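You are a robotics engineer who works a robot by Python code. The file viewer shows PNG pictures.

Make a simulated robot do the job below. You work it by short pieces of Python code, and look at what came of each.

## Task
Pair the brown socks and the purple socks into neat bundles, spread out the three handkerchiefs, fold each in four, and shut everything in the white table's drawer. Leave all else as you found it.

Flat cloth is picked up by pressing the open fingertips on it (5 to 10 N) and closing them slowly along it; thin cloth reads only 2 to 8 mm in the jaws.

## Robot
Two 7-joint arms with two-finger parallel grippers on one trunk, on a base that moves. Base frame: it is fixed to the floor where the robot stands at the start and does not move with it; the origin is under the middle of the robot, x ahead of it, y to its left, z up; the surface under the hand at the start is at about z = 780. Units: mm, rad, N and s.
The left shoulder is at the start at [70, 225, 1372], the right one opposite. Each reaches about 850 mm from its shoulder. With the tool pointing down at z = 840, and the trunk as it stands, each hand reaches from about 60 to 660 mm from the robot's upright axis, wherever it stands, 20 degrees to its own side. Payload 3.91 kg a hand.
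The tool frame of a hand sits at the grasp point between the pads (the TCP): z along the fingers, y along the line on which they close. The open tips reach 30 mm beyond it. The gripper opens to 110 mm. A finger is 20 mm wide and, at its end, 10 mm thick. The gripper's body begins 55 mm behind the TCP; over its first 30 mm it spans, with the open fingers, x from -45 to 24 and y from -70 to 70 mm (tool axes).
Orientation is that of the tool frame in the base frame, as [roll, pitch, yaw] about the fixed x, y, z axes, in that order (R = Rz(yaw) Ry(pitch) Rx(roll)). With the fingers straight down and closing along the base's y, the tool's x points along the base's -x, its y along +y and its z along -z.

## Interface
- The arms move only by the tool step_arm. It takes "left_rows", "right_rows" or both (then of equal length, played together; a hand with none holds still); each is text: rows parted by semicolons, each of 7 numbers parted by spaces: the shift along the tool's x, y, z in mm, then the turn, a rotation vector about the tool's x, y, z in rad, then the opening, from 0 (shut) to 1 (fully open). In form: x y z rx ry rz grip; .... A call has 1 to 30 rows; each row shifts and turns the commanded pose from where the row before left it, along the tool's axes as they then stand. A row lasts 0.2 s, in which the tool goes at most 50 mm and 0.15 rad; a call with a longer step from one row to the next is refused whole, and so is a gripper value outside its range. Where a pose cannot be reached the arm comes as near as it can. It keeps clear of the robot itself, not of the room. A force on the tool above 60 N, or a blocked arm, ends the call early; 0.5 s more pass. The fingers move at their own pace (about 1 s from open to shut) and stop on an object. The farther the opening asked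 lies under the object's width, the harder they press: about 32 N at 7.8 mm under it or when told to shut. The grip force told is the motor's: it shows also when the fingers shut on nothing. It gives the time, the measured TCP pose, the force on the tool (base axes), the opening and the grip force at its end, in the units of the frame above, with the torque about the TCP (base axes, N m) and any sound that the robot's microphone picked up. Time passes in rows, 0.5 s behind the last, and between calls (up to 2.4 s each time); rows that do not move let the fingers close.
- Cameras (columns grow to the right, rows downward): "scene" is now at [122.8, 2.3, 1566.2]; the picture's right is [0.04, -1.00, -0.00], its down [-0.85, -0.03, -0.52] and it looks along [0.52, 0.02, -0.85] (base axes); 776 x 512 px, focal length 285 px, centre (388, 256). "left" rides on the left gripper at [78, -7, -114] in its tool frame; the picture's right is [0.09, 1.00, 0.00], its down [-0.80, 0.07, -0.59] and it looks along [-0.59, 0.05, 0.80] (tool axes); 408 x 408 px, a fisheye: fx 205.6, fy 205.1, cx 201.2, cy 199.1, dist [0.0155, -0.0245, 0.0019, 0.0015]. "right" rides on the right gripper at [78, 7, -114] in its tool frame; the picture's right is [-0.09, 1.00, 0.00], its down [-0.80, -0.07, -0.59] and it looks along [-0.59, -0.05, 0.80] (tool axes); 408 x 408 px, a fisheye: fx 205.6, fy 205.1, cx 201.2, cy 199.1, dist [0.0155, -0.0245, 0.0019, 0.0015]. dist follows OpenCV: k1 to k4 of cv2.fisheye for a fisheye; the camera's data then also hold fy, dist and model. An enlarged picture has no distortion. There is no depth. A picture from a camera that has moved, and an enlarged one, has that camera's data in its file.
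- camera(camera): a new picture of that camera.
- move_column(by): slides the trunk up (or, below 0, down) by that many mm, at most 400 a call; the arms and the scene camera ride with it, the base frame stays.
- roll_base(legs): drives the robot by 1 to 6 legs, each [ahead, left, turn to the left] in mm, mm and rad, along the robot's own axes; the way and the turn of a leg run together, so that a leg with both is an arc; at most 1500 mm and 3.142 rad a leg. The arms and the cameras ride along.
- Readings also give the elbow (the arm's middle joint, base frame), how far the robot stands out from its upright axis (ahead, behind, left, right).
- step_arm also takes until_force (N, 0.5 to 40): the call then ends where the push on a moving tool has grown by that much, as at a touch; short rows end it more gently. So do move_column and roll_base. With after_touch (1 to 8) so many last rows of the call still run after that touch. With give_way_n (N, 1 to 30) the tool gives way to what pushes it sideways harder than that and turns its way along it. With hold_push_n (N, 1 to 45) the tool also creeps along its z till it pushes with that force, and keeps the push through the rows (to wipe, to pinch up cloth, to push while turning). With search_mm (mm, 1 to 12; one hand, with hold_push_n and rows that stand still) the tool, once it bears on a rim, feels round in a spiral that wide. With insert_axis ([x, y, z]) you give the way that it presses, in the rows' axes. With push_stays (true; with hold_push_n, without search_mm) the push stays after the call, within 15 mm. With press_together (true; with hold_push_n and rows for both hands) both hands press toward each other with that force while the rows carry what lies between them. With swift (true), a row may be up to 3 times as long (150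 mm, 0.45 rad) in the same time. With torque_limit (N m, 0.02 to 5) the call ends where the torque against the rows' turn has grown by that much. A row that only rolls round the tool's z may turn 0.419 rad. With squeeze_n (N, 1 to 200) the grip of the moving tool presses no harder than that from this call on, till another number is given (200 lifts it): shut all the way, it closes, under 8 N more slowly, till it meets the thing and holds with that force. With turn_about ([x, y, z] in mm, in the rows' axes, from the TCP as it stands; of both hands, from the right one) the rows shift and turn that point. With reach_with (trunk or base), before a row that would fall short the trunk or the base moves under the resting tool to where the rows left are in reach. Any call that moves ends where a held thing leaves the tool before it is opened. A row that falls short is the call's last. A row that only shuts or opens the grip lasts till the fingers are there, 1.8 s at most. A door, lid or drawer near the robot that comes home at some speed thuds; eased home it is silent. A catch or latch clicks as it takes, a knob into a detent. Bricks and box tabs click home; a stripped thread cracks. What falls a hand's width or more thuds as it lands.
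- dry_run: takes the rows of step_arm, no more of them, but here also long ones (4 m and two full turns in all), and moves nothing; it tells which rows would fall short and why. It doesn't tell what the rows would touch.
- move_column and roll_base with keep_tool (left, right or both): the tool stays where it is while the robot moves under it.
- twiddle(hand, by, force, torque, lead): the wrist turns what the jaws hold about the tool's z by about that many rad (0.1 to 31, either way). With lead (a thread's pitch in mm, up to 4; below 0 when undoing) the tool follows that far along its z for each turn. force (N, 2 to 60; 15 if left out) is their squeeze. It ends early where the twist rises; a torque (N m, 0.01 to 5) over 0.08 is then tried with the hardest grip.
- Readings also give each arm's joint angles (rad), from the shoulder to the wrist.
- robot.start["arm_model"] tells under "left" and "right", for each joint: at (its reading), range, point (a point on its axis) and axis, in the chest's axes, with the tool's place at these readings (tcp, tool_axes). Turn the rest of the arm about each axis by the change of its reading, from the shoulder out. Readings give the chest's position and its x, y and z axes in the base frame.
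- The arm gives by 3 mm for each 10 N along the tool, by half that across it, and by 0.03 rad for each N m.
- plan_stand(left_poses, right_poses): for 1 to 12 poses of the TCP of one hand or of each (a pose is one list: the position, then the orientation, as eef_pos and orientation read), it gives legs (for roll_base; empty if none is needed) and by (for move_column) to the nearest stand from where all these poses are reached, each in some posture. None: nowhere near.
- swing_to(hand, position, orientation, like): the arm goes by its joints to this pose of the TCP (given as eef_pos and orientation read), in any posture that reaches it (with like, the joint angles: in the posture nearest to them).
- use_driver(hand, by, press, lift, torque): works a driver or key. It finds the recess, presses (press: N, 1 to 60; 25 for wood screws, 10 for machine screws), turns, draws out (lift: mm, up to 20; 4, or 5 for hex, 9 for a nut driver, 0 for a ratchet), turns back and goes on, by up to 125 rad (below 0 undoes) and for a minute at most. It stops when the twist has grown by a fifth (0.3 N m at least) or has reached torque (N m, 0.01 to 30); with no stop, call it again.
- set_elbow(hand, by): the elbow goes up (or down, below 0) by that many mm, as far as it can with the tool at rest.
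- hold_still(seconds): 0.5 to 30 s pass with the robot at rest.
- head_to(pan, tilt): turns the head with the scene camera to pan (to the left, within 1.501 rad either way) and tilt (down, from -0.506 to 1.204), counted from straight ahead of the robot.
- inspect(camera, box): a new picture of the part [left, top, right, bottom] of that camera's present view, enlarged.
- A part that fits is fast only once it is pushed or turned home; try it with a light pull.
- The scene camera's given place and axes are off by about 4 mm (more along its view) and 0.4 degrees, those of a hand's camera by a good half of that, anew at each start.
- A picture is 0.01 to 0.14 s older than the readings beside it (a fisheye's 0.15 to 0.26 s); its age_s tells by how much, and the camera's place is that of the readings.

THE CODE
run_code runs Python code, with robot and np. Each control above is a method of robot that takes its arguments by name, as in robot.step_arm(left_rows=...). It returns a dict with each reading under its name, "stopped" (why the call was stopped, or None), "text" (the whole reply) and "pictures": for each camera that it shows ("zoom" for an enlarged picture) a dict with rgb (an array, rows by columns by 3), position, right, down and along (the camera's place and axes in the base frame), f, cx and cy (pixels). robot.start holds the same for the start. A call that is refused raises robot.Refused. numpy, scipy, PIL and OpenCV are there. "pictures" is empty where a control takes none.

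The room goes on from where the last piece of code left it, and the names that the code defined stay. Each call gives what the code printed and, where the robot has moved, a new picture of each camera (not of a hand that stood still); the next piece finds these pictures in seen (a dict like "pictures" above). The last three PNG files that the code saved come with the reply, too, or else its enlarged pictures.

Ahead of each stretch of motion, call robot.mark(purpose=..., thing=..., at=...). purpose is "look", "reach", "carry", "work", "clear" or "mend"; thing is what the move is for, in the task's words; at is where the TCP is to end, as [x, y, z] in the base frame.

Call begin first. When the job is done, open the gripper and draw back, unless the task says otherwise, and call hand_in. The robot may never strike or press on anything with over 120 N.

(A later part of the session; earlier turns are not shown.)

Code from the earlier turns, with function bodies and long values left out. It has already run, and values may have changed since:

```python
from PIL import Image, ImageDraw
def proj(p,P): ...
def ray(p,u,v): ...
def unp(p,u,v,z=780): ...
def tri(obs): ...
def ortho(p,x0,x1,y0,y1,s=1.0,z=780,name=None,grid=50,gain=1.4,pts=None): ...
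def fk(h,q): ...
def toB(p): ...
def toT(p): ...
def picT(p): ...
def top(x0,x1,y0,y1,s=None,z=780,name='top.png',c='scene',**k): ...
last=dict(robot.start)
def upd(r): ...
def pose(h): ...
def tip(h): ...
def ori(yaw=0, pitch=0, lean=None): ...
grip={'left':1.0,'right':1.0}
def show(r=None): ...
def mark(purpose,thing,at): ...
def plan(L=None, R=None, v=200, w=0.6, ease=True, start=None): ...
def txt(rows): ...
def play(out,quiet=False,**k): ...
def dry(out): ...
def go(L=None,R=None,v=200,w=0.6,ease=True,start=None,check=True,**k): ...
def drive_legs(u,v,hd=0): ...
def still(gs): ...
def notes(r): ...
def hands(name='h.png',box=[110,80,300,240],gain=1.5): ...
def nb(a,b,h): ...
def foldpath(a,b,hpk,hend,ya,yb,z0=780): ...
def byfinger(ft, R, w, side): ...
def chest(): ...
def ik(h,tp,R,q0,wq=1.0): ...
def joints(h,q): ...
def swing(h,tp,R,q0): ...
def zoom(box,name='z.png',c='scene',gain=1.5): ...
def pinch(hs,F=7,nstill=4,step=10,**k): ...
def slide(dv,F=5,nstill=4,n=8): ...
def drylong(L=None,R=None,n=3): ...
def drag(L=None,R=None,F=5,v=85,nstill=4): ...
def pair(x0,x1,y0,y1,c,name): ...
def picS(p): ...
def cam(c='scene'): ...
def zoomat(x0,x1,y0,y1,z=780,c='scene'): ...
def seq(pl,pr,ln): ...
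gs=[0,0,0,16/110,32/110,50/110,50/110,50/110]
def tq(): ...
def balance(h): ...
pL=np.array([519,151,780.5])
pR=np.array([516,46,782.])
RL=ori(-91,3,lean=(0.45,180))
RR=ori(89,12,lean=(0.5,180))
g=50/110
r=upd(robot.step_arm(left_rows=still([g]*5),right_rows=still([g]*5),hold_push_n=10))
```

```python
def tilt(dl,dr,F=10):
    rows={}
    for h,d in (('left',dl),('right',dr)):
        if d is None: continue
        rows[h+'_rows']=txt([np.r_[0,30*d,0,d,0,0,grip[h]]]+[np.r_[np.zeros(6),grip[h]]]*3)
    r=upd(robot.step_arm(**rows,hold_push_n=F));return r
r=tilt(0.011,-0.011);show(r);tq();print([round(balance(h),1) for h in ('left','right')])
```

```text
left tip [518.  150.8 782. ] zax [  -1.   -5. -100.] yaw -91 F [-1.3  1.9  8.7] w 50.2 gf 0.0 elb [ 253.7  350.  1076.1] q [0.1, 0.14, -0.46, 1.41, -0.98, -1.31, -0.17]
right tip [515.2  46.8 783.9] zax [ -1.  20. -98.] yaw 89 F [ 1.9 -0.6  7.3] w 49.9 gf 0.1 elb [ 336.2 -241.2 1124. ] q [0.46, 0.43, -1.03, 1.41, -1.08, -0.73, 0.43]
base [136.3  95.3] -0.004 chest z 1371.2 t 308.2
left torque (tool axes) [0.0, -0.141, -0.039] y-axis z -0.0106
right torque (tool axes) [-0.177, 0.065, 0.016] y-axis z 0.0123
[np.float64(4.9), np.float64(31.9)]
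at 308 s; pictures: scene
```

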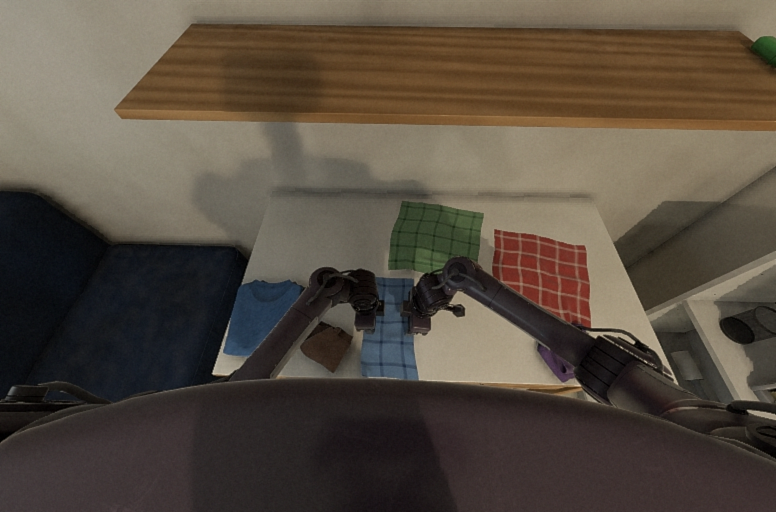

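```python
r=pinch(['left','right'],10,nstill=3,step=9);show(r);tq()
hands(box=[130,100,280,215],gain=1.6);top(370,690,-40,240,name='a.png',grid=20)
```

```text
left tip [518.6 150.9 781.8] zax [  -1.   -6. -100.] yaw -91 F [-0.1  1.3 10.9] w 5.0 gf 3.2 elb [ 253.7  350.  1076.1] q [0.1, 0.14, -0.46, 1.41, -0.98, -1.3, -0.17]
right tip [515.4  47.9 784. ] zax [ -2.  21. -98.] yaw 89 F [0.2 0.9 9.2] w 2.5 gf 32.5 elb [ 337.2 -241.3 1124. ] q [0.46, 0.42, -1.02, 1.4, -1.09, -0.72, 0.43]
base [136.3  95.3] -0.004 chest z 1371.3 t 317.8
left torque (tool axes) [0.167, 0.024, -0.04] y-axis z -0.0136
right torque (tool axes) [-0.004, 0.076, 0.115] y-axis z 0.0192
at 318 s; pictures: scene, right, left, h.png, a.png
```

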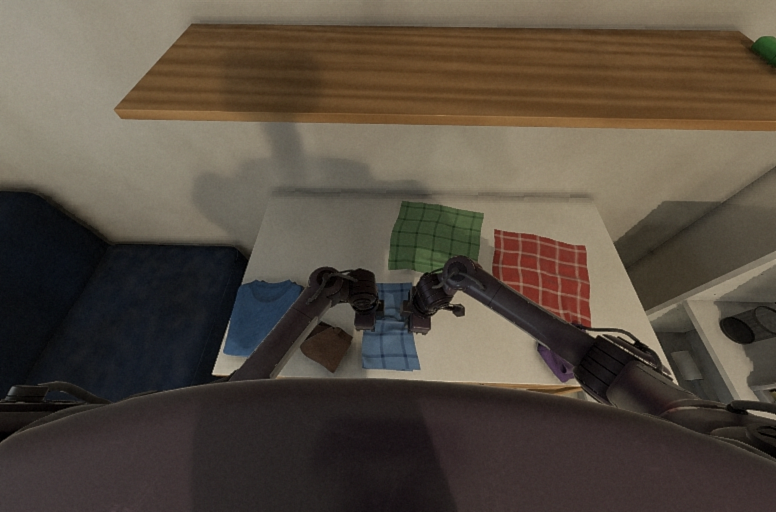

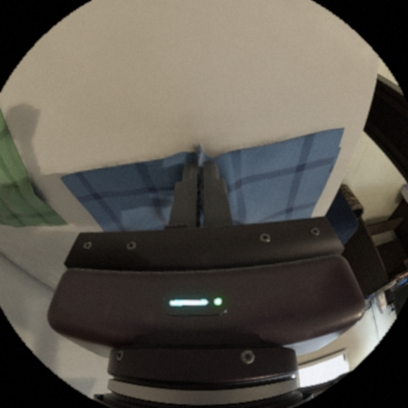

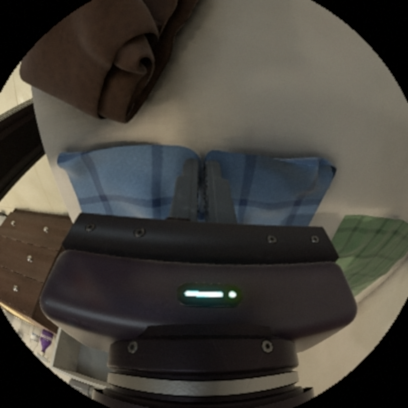

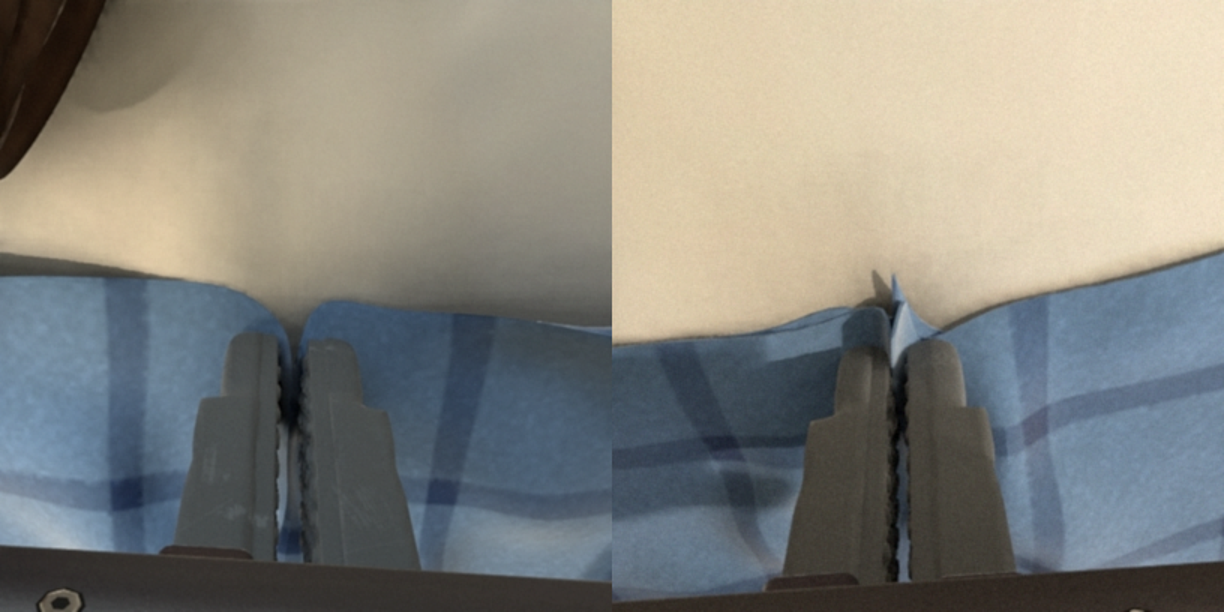

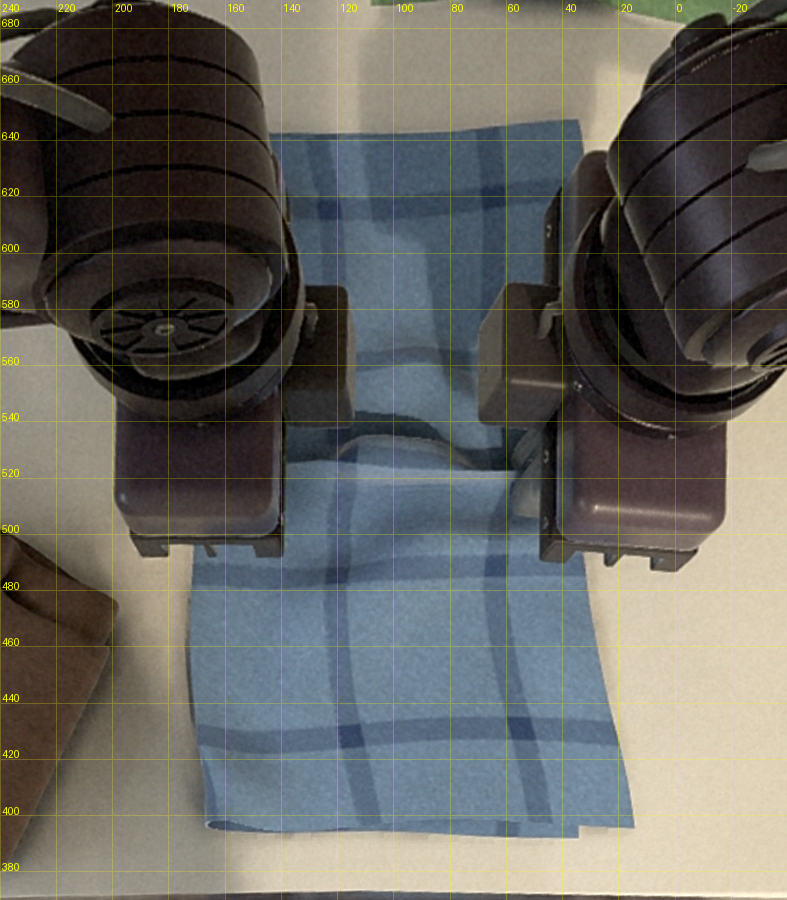

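```python
tL=tip('left');tR=tip('right');tL[2]=780.5;tR[2]=782
mark('work','blue handkerchief',tL+[0,0,70])
r=go(L=[(tL+[0,0,42],ori(-91,3,lean=(4,0)))],R=[(tR+[0,0,42],ori(89,12,lean=(4,0)))],v=70);show(r)
hands(box=[120,90,290,225],gain=1.7);top(370,690,-40,240,name='a.png',grid=20)
```

```text
left tip [517.7 151.3 817.8] zax [   6.   -5. -100.] yaw -91 F [ 1.  -1.  -2.7] w 5.0 gf 3.9 elb [ 233.2  355.2 1074. ] q [0.03, 0.15, -0.43, 1.59, -1.02, -1.38, -0.12]
right tip [514.5  46.4 819.2] zax [  7.  21. -98.] yaw 89 F [2.1 2.5 1. ] w 2.5 gf 32.3 elb [ 325.9 -262.2 1129. ] q [0.43, 0.5, -1.01, 1.6, -1.09, -0.8, 0.5]
base [136.3  95.3] -0.004 chest z 1371.3 t 319.2
at 321 s; pictures: scene, right, left, h.png, a.png
```

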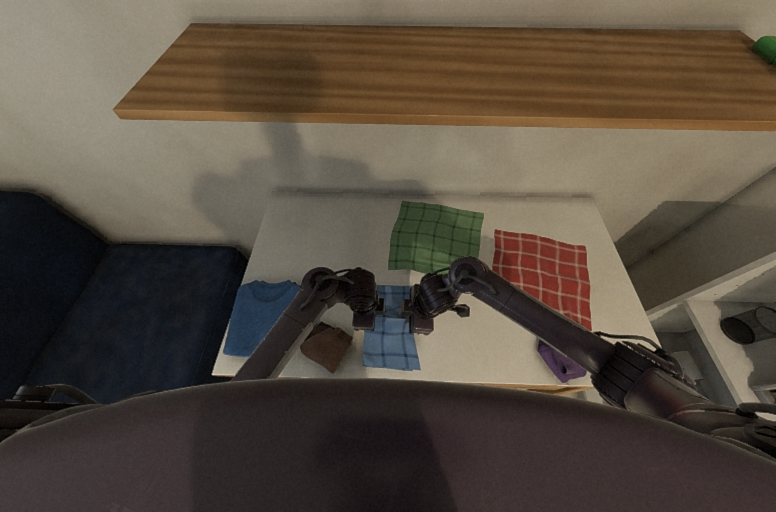

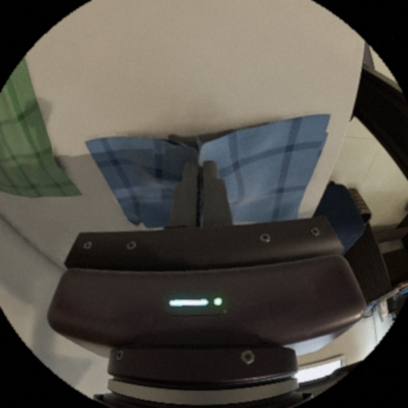

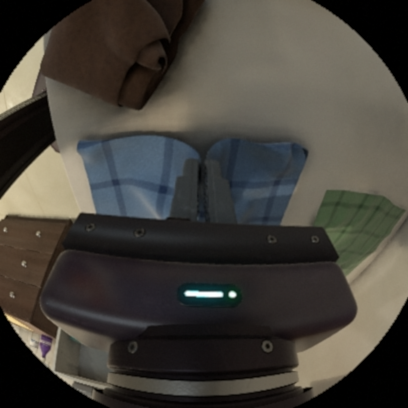

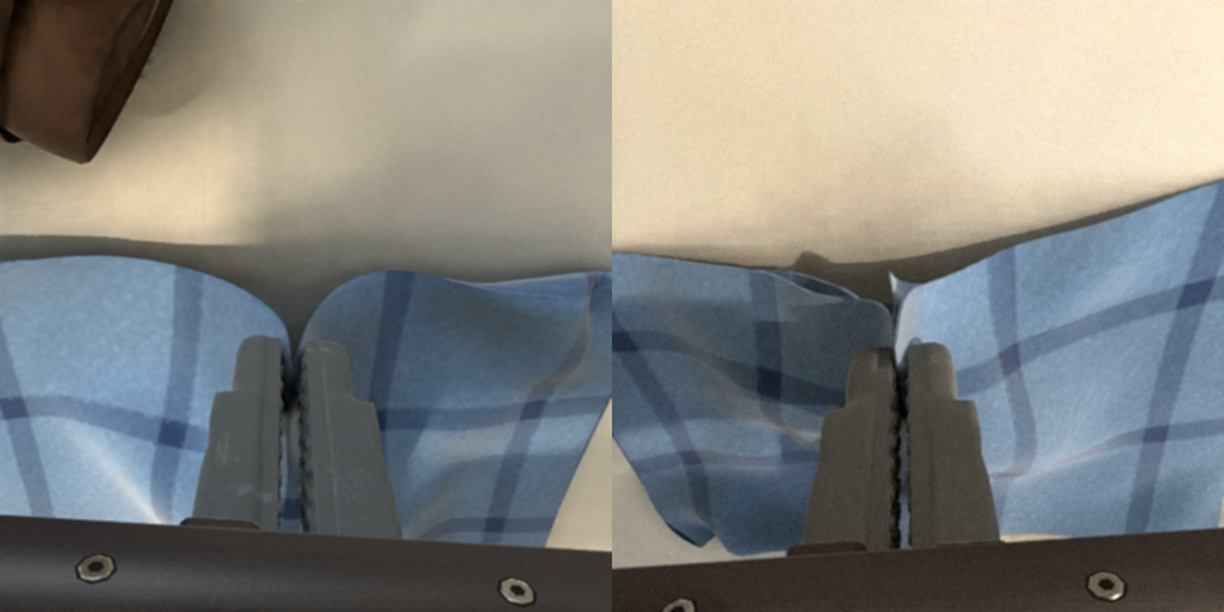

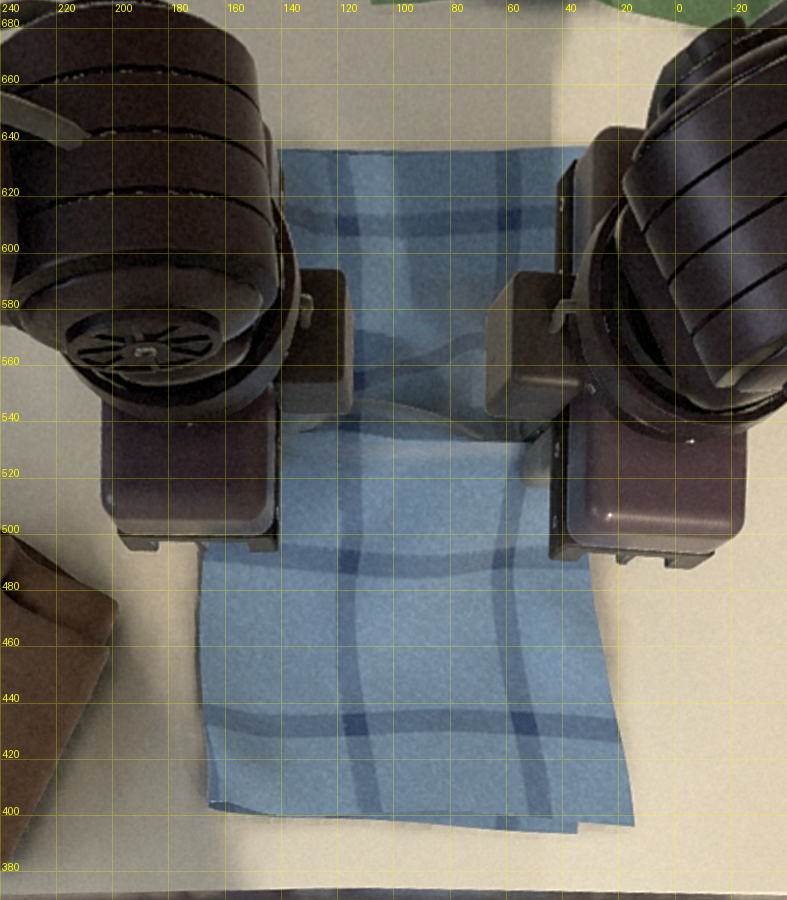

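```python
def layseq(tL,tR,path,pl=3,pr=12,yl=-91,yr=89,az=0):
    return [(tL+[a,b,h],ori(yl,pl,lean=(ln+1e-6,az))) for a,b,h,ln in path],[(tR+[a,b,h],ori(yr,pr,lean=(ln+1e-6,az))) for a,b,h,ln in path]
LL,LR=layseq(tL,tR,[(8,0,110,15),(45,0,158,18)])
mark('work','blue handkerchief',tL+[45,0,188])
r=go(L=LL,R=LR,v=110);show(r);hands(box=[120,70,290,205],gain=1.7);zoom([340,250,450,360])
```

```text
left tip [562.9 151.4 938.3] zax [ 31.  -5. -95.] yaw -91 F [ 0.3 -0.6 -1.6] w 4.7 gf 3.0 elb [ 220.4  330.4 1071. ] q [-0.02, 0.07, -0.32, 1.93, -1.08, -1.57, -0.17]
right tip [560.7  48.5 940.4] zax [ 31.  21. -93.] yaw 89 F [-0.   0.8  1.2] w 2.5 gf 31.0 elb [ 344.8 -274.3 1147. ] q [0.51, 0.54, -0.9, 1.91, -1.31, -0.95, 0.73]
base [136.3  95.3] -0.004 chest z 1371.3 t 323.6
at 325 s; pictures: scene, right, left, h.png, z.png
```

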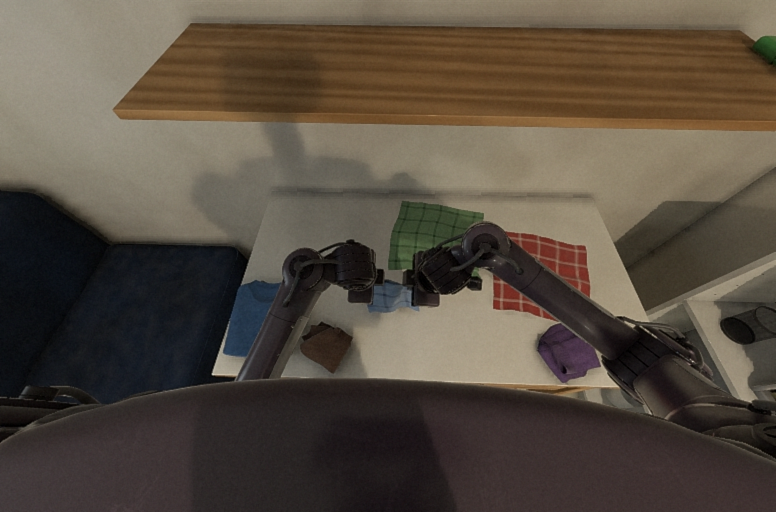

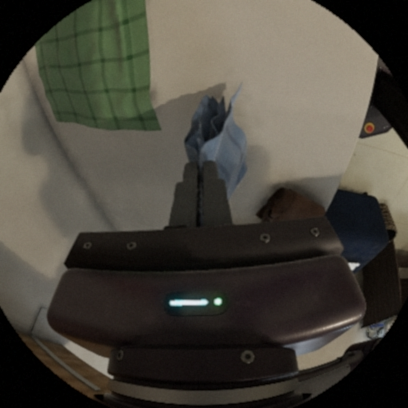

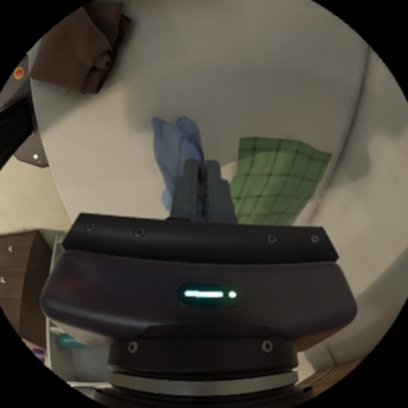

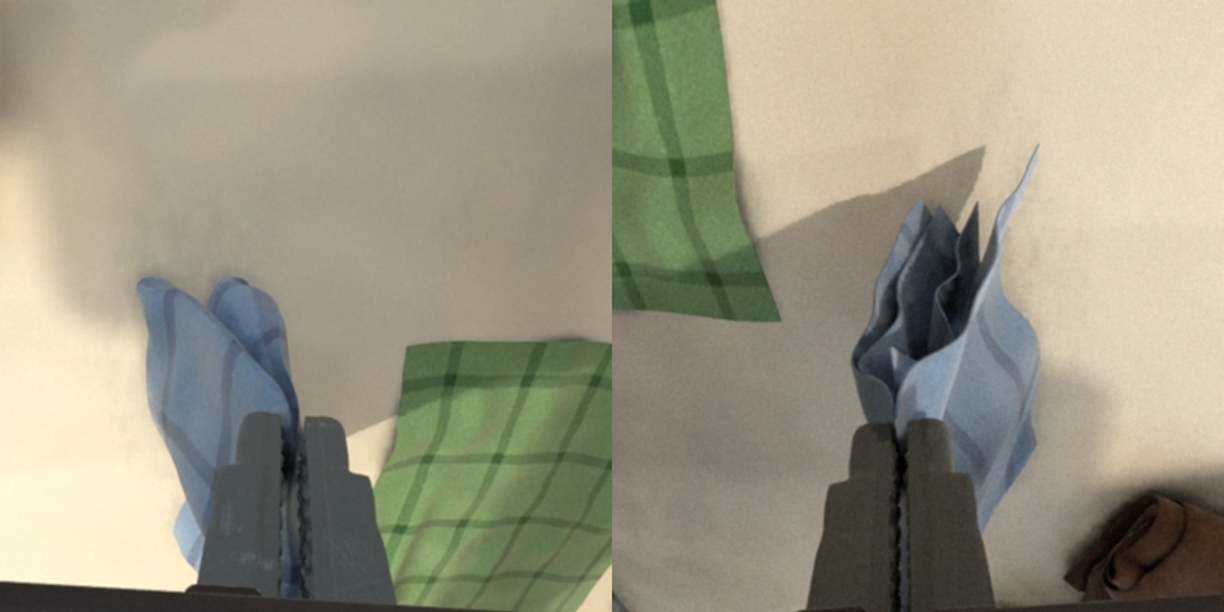

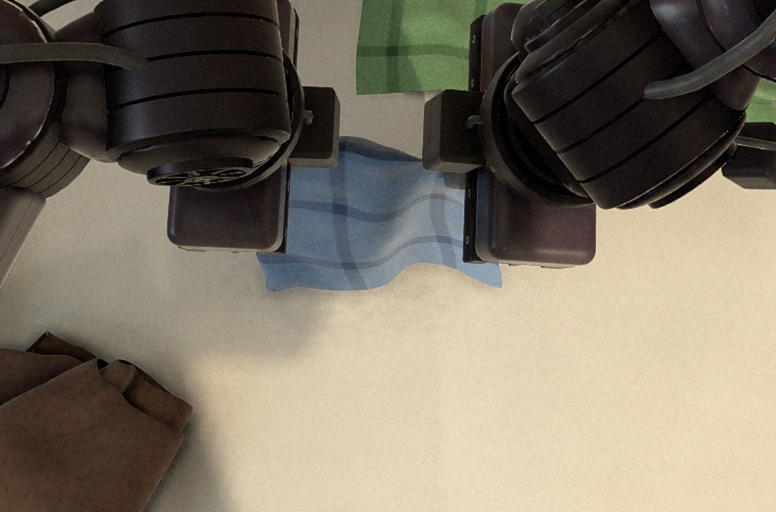

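```python
path=[(80,0,140,16),(60,0,112,14),(10,0,92,14),(-45,0,52,14),(-92,0,12,12)]
LL,LR=layseq(tL+[0,4,0],tR+[0,-4,0],path)
mark('work','blue handkerchief',tL+[-92,4,42])
r=go(L=LL,R=LR,v=90);show(r);hands(box=[100,80,330,245],gain=1.6);top(370,690,-40,240,name='a.png',grid=20)
```

```text
left tip [426.6 154.7 792.8] zax [ 21.  -5. -98.] yaw -91 F [ 2.2 -2.3  0.8] w 4.7 gf 3.4 elb [ 235.8  473.6 1116. ] q [0.07, 0.6, -1.07, 1.85, -0.42, -1.16, -0.02]
right tip [423.6  43.9 794.7] zax [ 21.  21. -95.] yaw 89 F [1.2 2.  3.3] w 2.5 gf 32.2 elb [ 272.1 -313.8 1141. ] q [0.27, 0.71, -1.3, 1.87, -0.44, -0.92, 0.22]
base [136.3  95.3] -0.004 chest z 1371.3 t 329.5
at 329 s; pictures: scene, right, left, h.png, a.png
```

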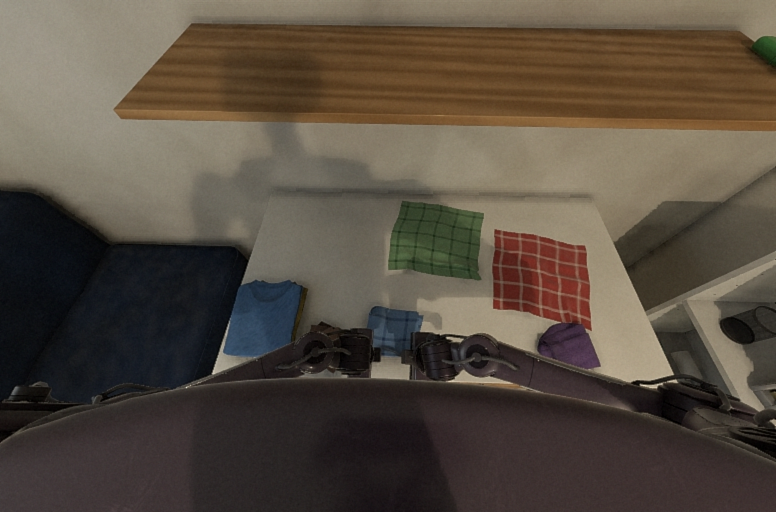

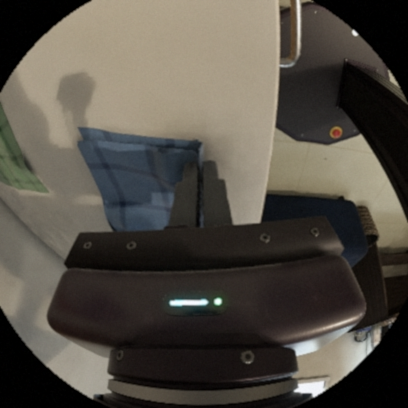

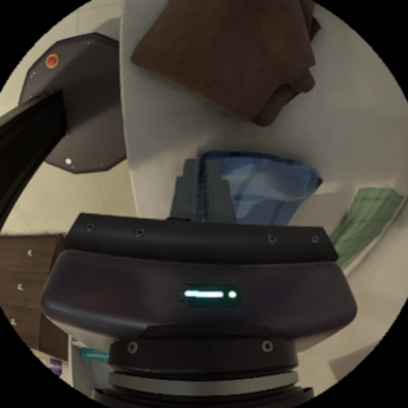

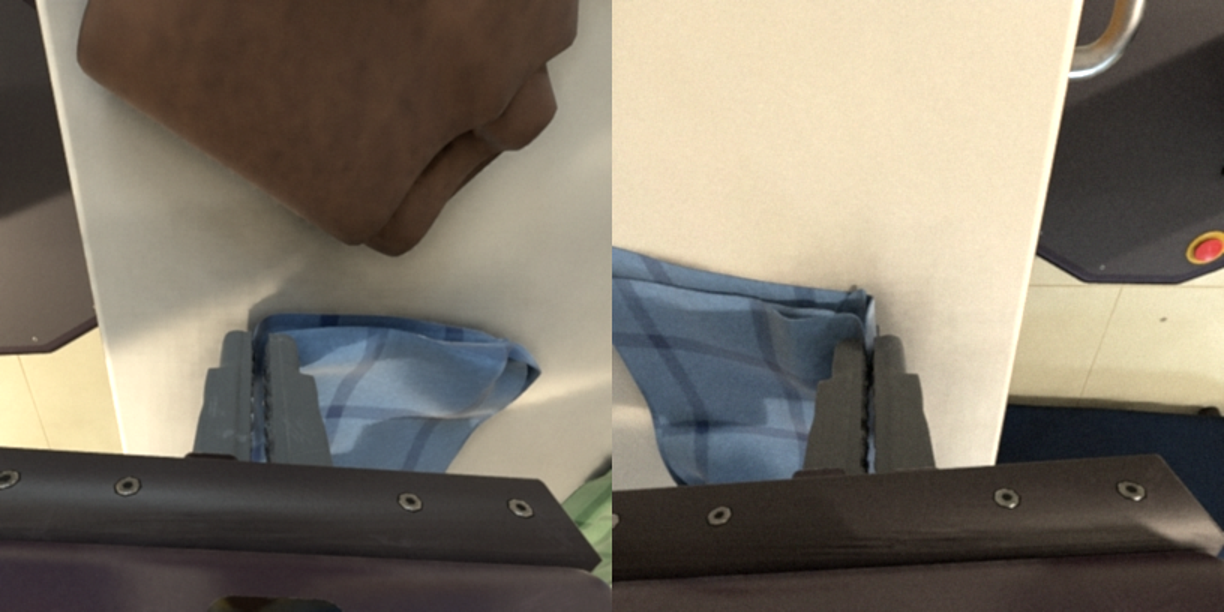

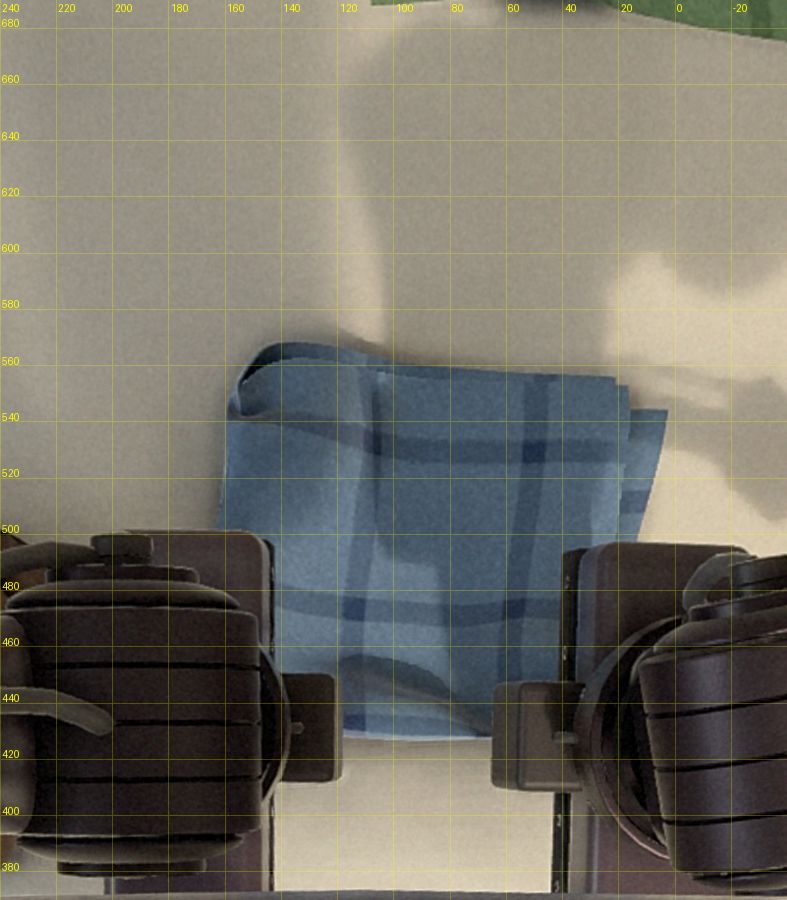

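```python
a=tip('left');b=tip('right')
mark('clear','blue handkerchief',a+[-36,0,60])
rel=[([-9,0,0],24),([-34,0,1],24),([-40,0,32],30)]
r=go(L=[(a+d,None,w) for d,w in rel],R=[(b+d,None,w) for d,w in rel],v=[25,50,100])
mark('reach','green handkerchief',[690,230,870])
r=go(L=[([480,190,860],ori(-94,2,lean=(5,0))),([680,240,855],ori(-98),30)],R=[([480,-10,860],ori(86,6,lean=(5,0))),([670,-50,855],ori(82),30)],v=200);show(r)
top(370,610,-30,210,name='a.png',grid=20)
```

```text
left tip [680.6 237.8 856.9] zax [   0.    0. -100.] yaw -98 F [-0.2  0.5 -0.5] w 29.8 gf 0.0 elb [ 359.4  322.6 1112. ] q [0.46, 0.03, -0.08, 1.09, -1.05, -1.5, -0.6]
right tip [670.1 -49.2 854.3] zax [  -0.    0. -100.] yaw 82 F [ 2.2  2.2 -0.5] w 29.4 gf 0.0 elb [ 441.8 -222.3 1210. ] q [0.95, 0.36, -1.2, 1.0, -1.32, -0.54, 0.59]
base [136.3  95.3] -0.004 chest z 1371.3 t 334.1
at 334 s; pictures: scene, right, left, a.png
```

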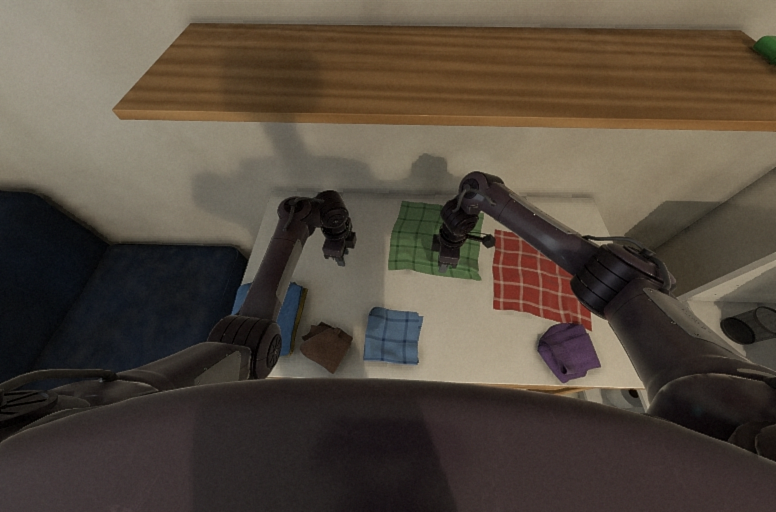

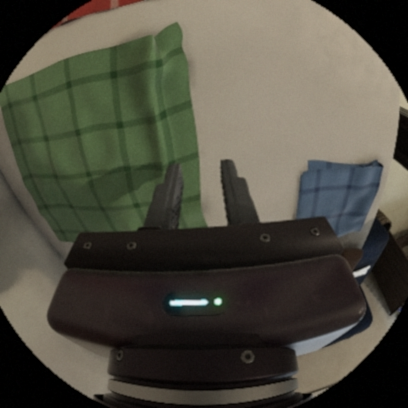

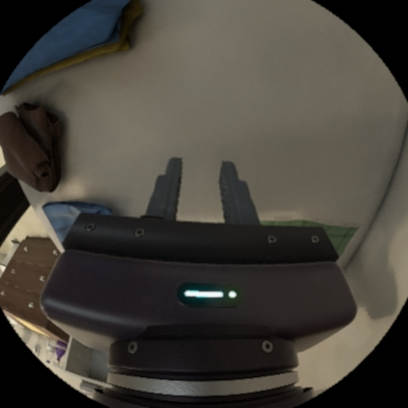

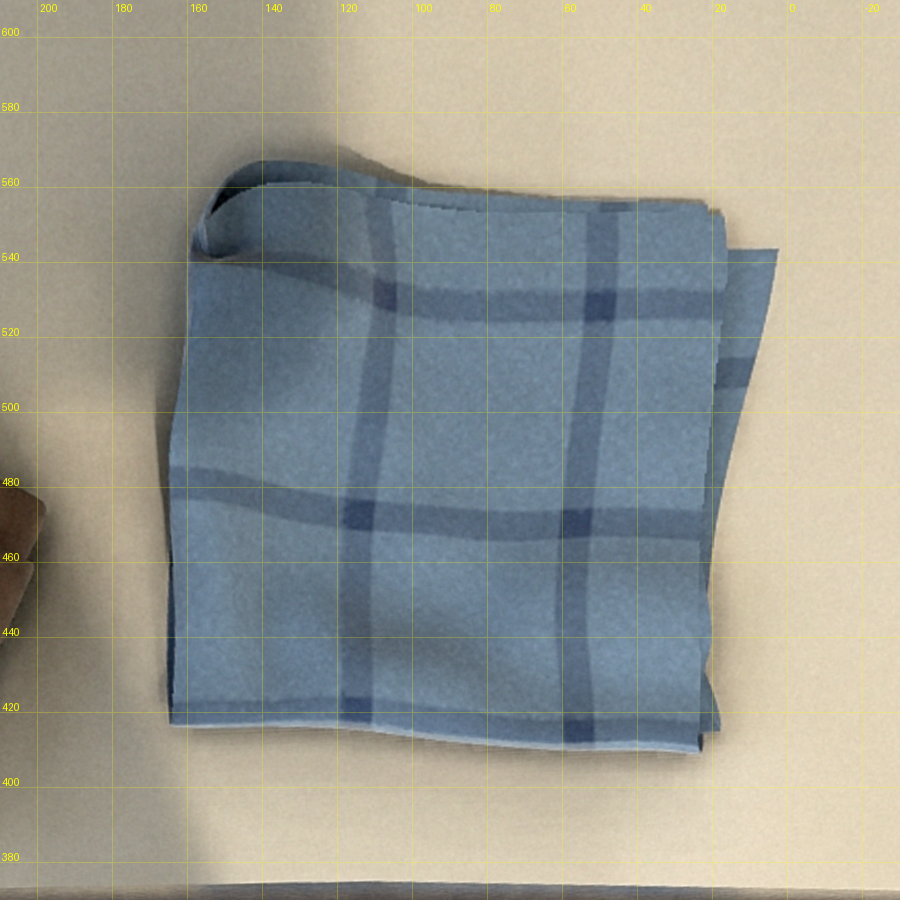

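```python
mark('reach','green handkerchief',[835,85,820])
r=upd(robot.roll_base(legs=drive_legs(255,-90)));notes(r);show(r)
top(620,1020,-280,180,name='a.png',grid=20)
```

```text
left tip [799.6  48.6 856.2] zax [   0.    0. -100.] yaw -98 F [ 2.1 -0.  -0.4] w 29.8 gf 0.1 elb [ 476.9  133.  1111. ] q [0.46, 0.03, -0.08, 1.09, -1.05, -1.5, -0.6]
right tip [ 790.5 -238.8  853.9] zax [  -0.    0. -100.] yaw 82 F [2.  1.8 0.7] w 29.4 gf 0.1 elb [ 562.4 -411.2 1211. ] q [0.95, 0.36, -1.2, 1.0, -1.32, -0.54, 0.59]
base [256.5 -96.1] -0.009 chest z 1371.3 t 336.4
at 336 s; pictures: scene, right, left, a.png
```

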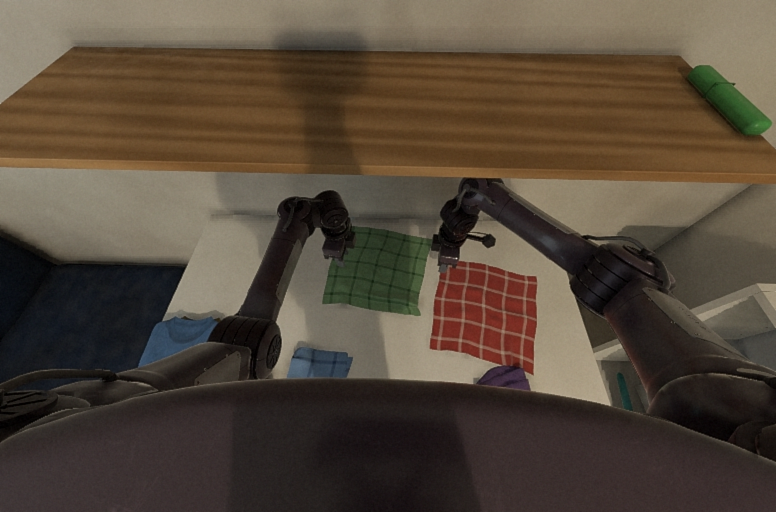

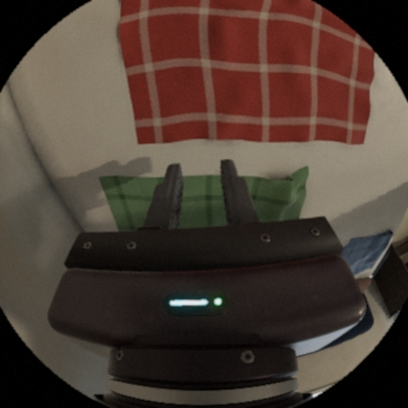

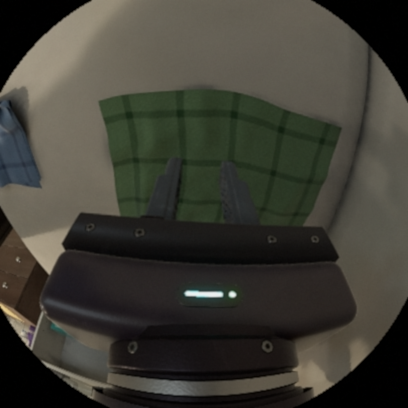

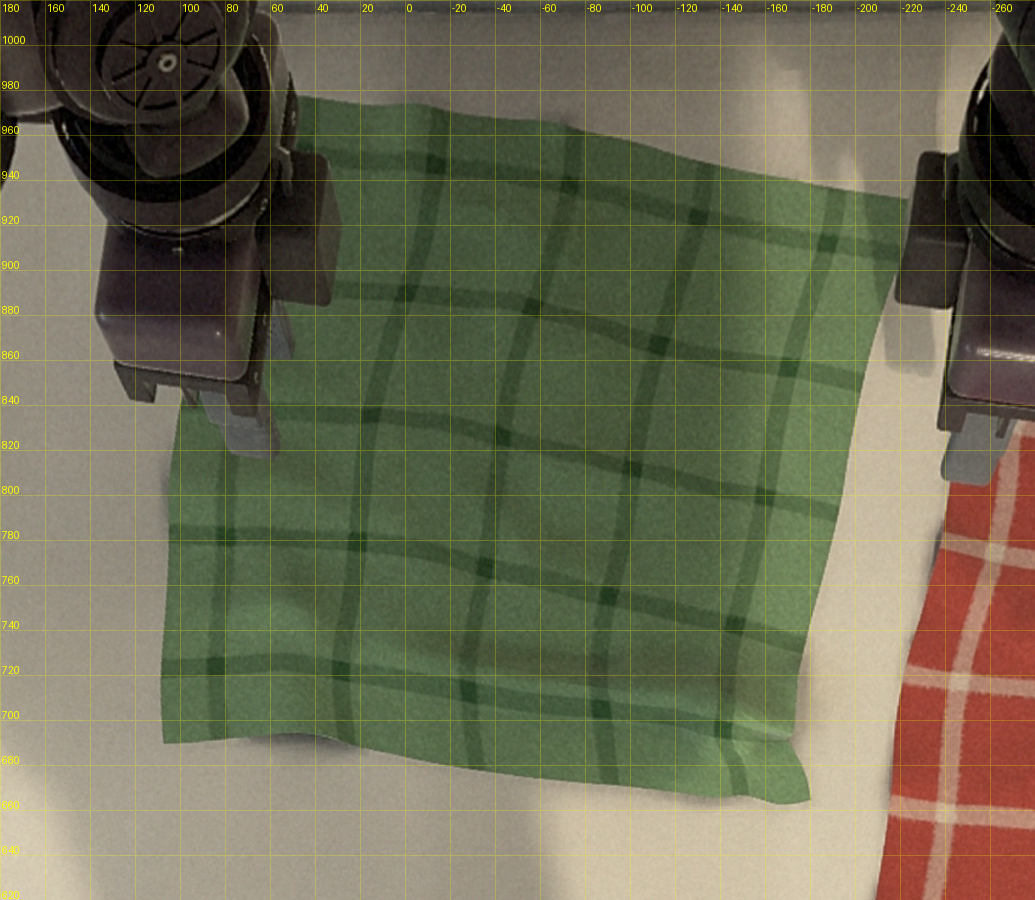

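```python
import inspect as _i
print(tip('left'),tip('right'),grip)
```

```text
[799.6  48.6 856.2] [ 790.5 -238.8  853.9] {'left': 0.2727272727272727, 'right': 0.2727272727272727}
at 336 s; pictures: none, as the robot has not moved
```

```python
p=cam('scene'); Image.fromarray(np.clip(p['rgb']*1.3,0,255).astype(np.uint8)).resize((1164,768)).save('s.png')
top(400,1010,-640,300,name='top.png',grid=50)
hands(box=[0,0,408,408])
print(last['text'])
```

```text
t: 336.4
left_eef_pos: [789.8, 133.4, 886.2]
left_orientation: [3.138, -0.003, 1.536]
left_contact_force: [2.1, 0.2, -0.4]
left_wrist_torque: [-0.13, 0.41, -0.2]
left_grip_width: 29.8
left_finger_force: 0.1
left_joint angles: [0.459, 0.028, -0.082, 1.089, -1.051, -1.503, -0.597]
left_elbow: [460.0, 183.0, 1111.0]
right_eef_pos: [811.5, -153.3, 883.9]
right_orientation: [3.14, 0.0, -1.599]
right_contact_force: [1.8, 2.0, 0.7]
right_wrist_torque: [-0.27, 0.21, -0.05]
right_grip_width: 29.4
right_finger_force: 0.1
right_joint angles: [0.951, 0.356, -1.201, 0.997, -1.323, -0.541, 0.59]
right_elbow: [603.0, -349.0, 1211.0]
trunk travel left (down, up): [-867.0, 73.0]
robot x, y, heading: [265.3, -68.2, 0.098]
stands out: [610.0, 260.0, 280.0, 390.0]
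chest position: [270.9, -70.1, 1371.3]
chest axes: [[0.9948, 0.1017, -0.0049], [-0.1017, 0.9948, 0.0006], [0.005, -0.0001, 1.0]]
head pan, tilt: [0.04, 1.023]
at 336 s; pictures: s.png, top.png, h.png
```

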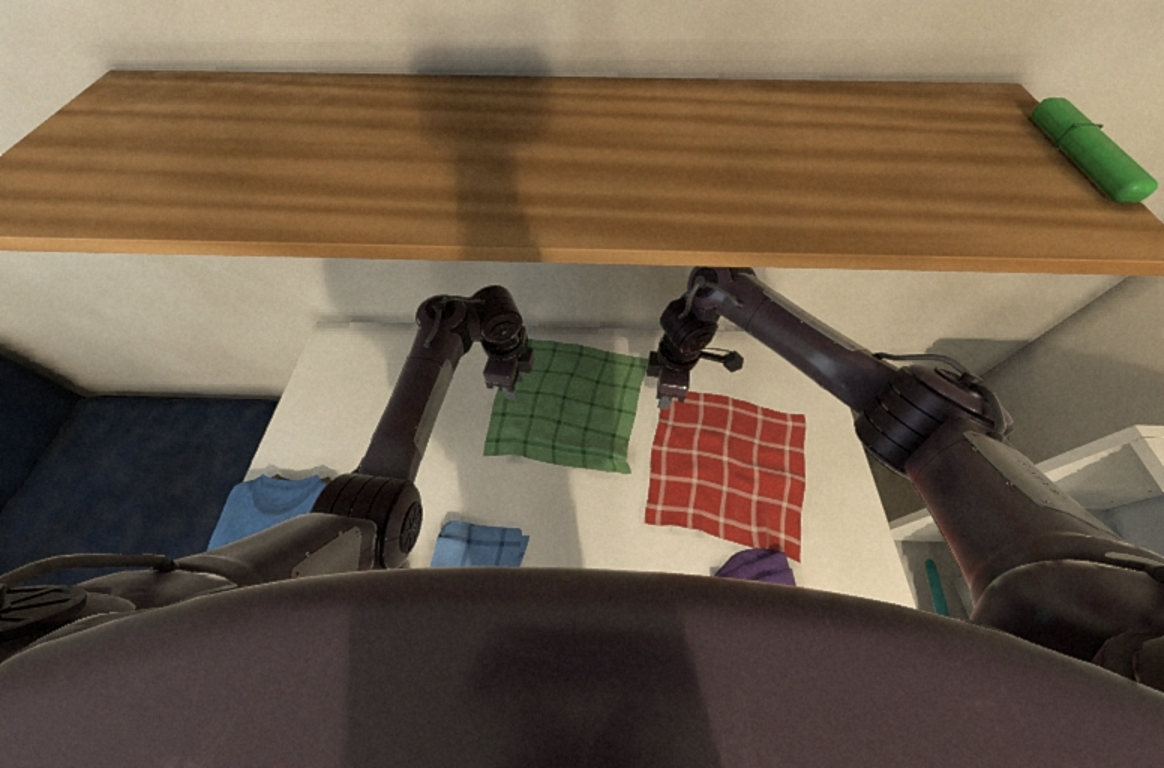

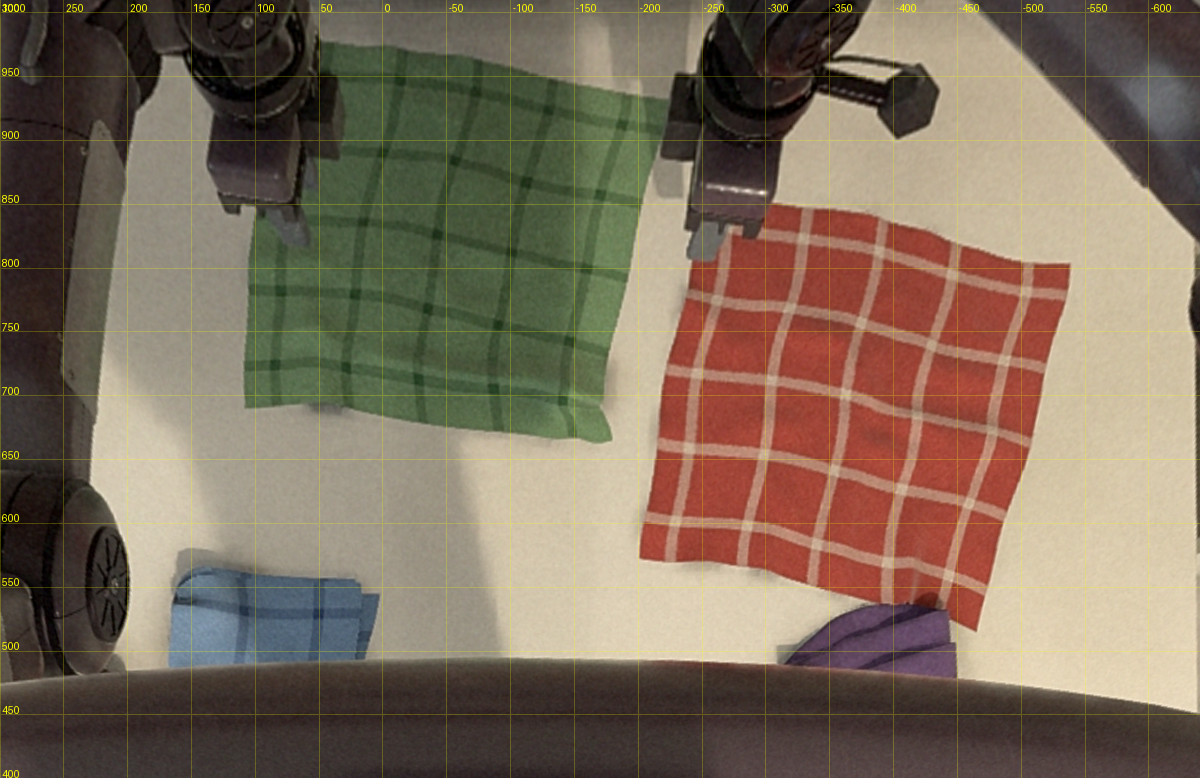

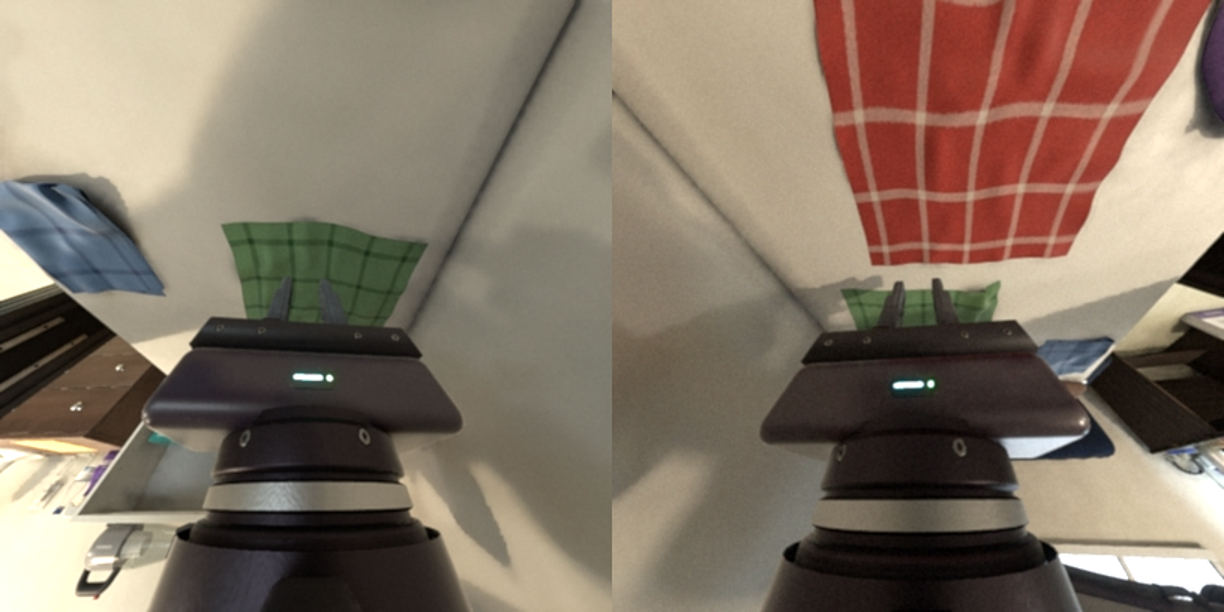

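```python
gL=np.array([835,85,780.]);gR=np.array([789,-176,780.])
d=gL-gR;half=np.linalg.norm(d)/2;c0=(gL+gR)/2;a0=np.degrees(np.arctan2(d[1],d[0]));print(half,c0,a0)
def pairpose(c,a,h,pl=0,pr=0,hf=None,lean=None):
    hf=half if hf is None else hf
    e=np.array([np.cos(np.radians(a)),np.sin(np.radians(a)),0]);c=np.array([c[0],c[1],780+h])
    return (c+e*hf,ori(a-180,pl,lean=lean)),(c-e*hf,ori(a,pr,lean=lean))
seq=[pairpose(c0,a0,7),pairpose(c0+[-10,0,0],a0,90),pairpose((770,-55),a0-10,165),pairpose((720,-90),40,170,-6,3),
     pairpose((680,-135),0,165,-12,6),pairpose((678,-123),0,132,-12,6),pairpose((678,-77),0,92,-12,6),pairpose((678,-27),0,48,-12,6),pairpose((678,19),0,8,-12,6)]
for s in seq: print(np.round(s[0][0]),np.round(s[1][0]))
drylong([s[0] for s in seq],[s[1] for s in seq])
```

```text
132.51132027113758 [812.  -45.5 780. ] 80.00454386601236
[835.  85. 787.] [ 789. -176.  787.]
[825.  85. 870.] [ 779. -176.  870.]
[815.  70. 945.] [ 725. -180.  945.]
[822.  -5. 950.] [ 618. -175.  950.]
[ 813. -135.  945.] [ 547. -135.  945.]
[ 811. -123.  912.] [ 545. -123.  912.]
[811. -77. 872.] [545. -77. 872.]
[811. -27. 828.] [545. -27. 828.]
[811.  19. 788.] [545.  19. 788.]
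drylong: right hand would fall short: row 5, 6, 7 (row 5: joint 5, 7 at its end (1 is at the shoulder); short by 22.0 mm and 0.175 rad; another posture of the arm reaches the last pose; with reach_with the robot looks for a place from which the rows are in reach)
at 336 s; pictures: scene
```

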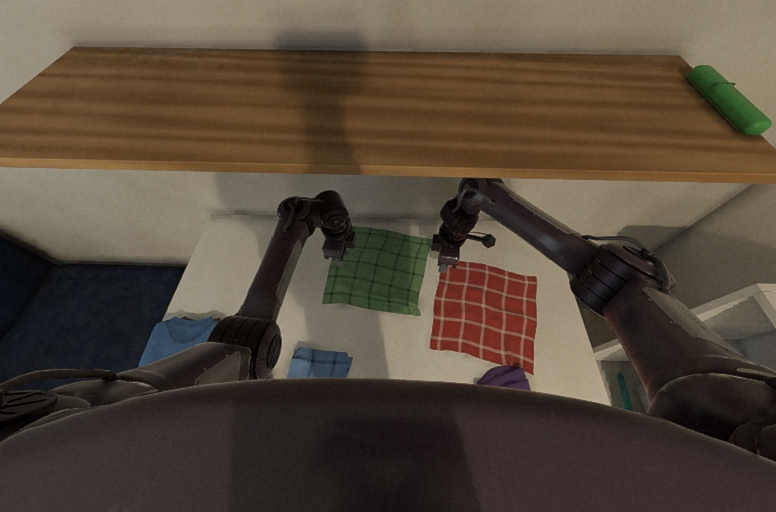

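```python
am=robot.start['arm_model']['right']
print(am if isinstance(am,dict) else am)
def mkseq(pl,pr,aend=0,cu=678,v0=-135):
    ea=np.array([-np.sin(np.radians(aend)),np.cos(np.radians(aend))])
    c=np.array([cu,v0])
    return [pairpose(c0,a0,7),pairpose(c0+[-10,0,0],a0,90),pairpose((770,-55),a0-10,165,pl*.2,pr*.2),pairpose((720,-90),40+aend/2,170,pl*.6,pr*.6)]+[pairpose(c+ea*s,aend,h,pl,pr) for s,h in [(0,165),(12,132),(58,92),(108,48),(154,8)]]
for pl,pr,ae in [(-12,15,0),(-12,22,0),(-12,15,10),(-12,0,0),(-12,-10,0),(-12,15,20)]:
    seq=mkseq(pl,pr,ae);print(pl,pr,ae);drylong([s[0] for s in seq],[s[1] for s in seq])
```

```text
{'at': [-0.1782, 0.01588, -0.08884, 1.74655, 0.00279, -1.56608, 0.08727], 'range': [[-1.15192, 2.96706], [-0.40143, 2.56563], [-2.56563, 2.56563], [0.03491, 2.51327], [-1.46608, 1.46608], [-2.00713, 2.00713], [-3.00197, 3.00197]], 'point': [[66.5, -154.7, 0.4], [66.5, -224.7, 0.4], [50.8, -226.1, -88.2], [33.7, -227.7, -298.4], [317.5, -202.1, -318.6], [392.2, -195.5, -318.7], [392.4, -195.5, -373.7]], 'axis': [[0.0, -1.0, 0.0002], [-0.9846, 0.0, 0.1748], [-0.1748, -0.0162, -0.9845], [0.0902, -0.9959, 0.0003], [-0.0006, -0.0004, -1.0], [0.0874, -0.9962, 0.0003], [0.0041, 0.0, -1.0]], 'slides': [False, False, False, False, False, False, False], 'tcp': [393.0, -195.5, -508.7], 'tool_axes': [[-1.0, -0.0003, -0.0041], [-0.0003, 1.0, 0.0], [0.0041, 0.0, -1.0]]}
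-12 15 0
drylong: right hand would fall short: row 5, 6, 7, 8 (row 5: joint 5, 7 at its end (1 is at the shoulder); short by 28.0 mm and 0.227 rad; another posture of the arm reaches the last pose; with reach_with the robot looks for a place from which the rows are in reach)
-12 22 0
drylong: every row is in reach
-12 15 10
drylong: right hand would fall short: row 5 (row 5: joint 5, 7 at its end (1 is at the shoulder); short by 8.0 mm and 0.052 rad; another posture of the arm reaches the last pose; with reach_with the robot looks for a place from which the rows are in reach)
-12 0 0
drylong: right hand would fall short: row 5, 6, 7 (row 5: joint 5, 7 at its end (1 is at the shoulder); short by 18.0 mm and 0.14 rad; another posture of the arm reaches the last pose; with reach_with the robot looks for a place from which the rows are in reach)
-12 -10 0
drylong: right hand would fall short: row 5 (row 5: joint 5, 7 at its end (1 is at the shoulder); short by 8.0 mm and 0.07 rad; another posture of the arm reaches the last pose; with reach_with the robot looks for a place from which the rows are in reach)
-12 15 20
drylong: every row is in reach
at 336 s; pictures: scene
```

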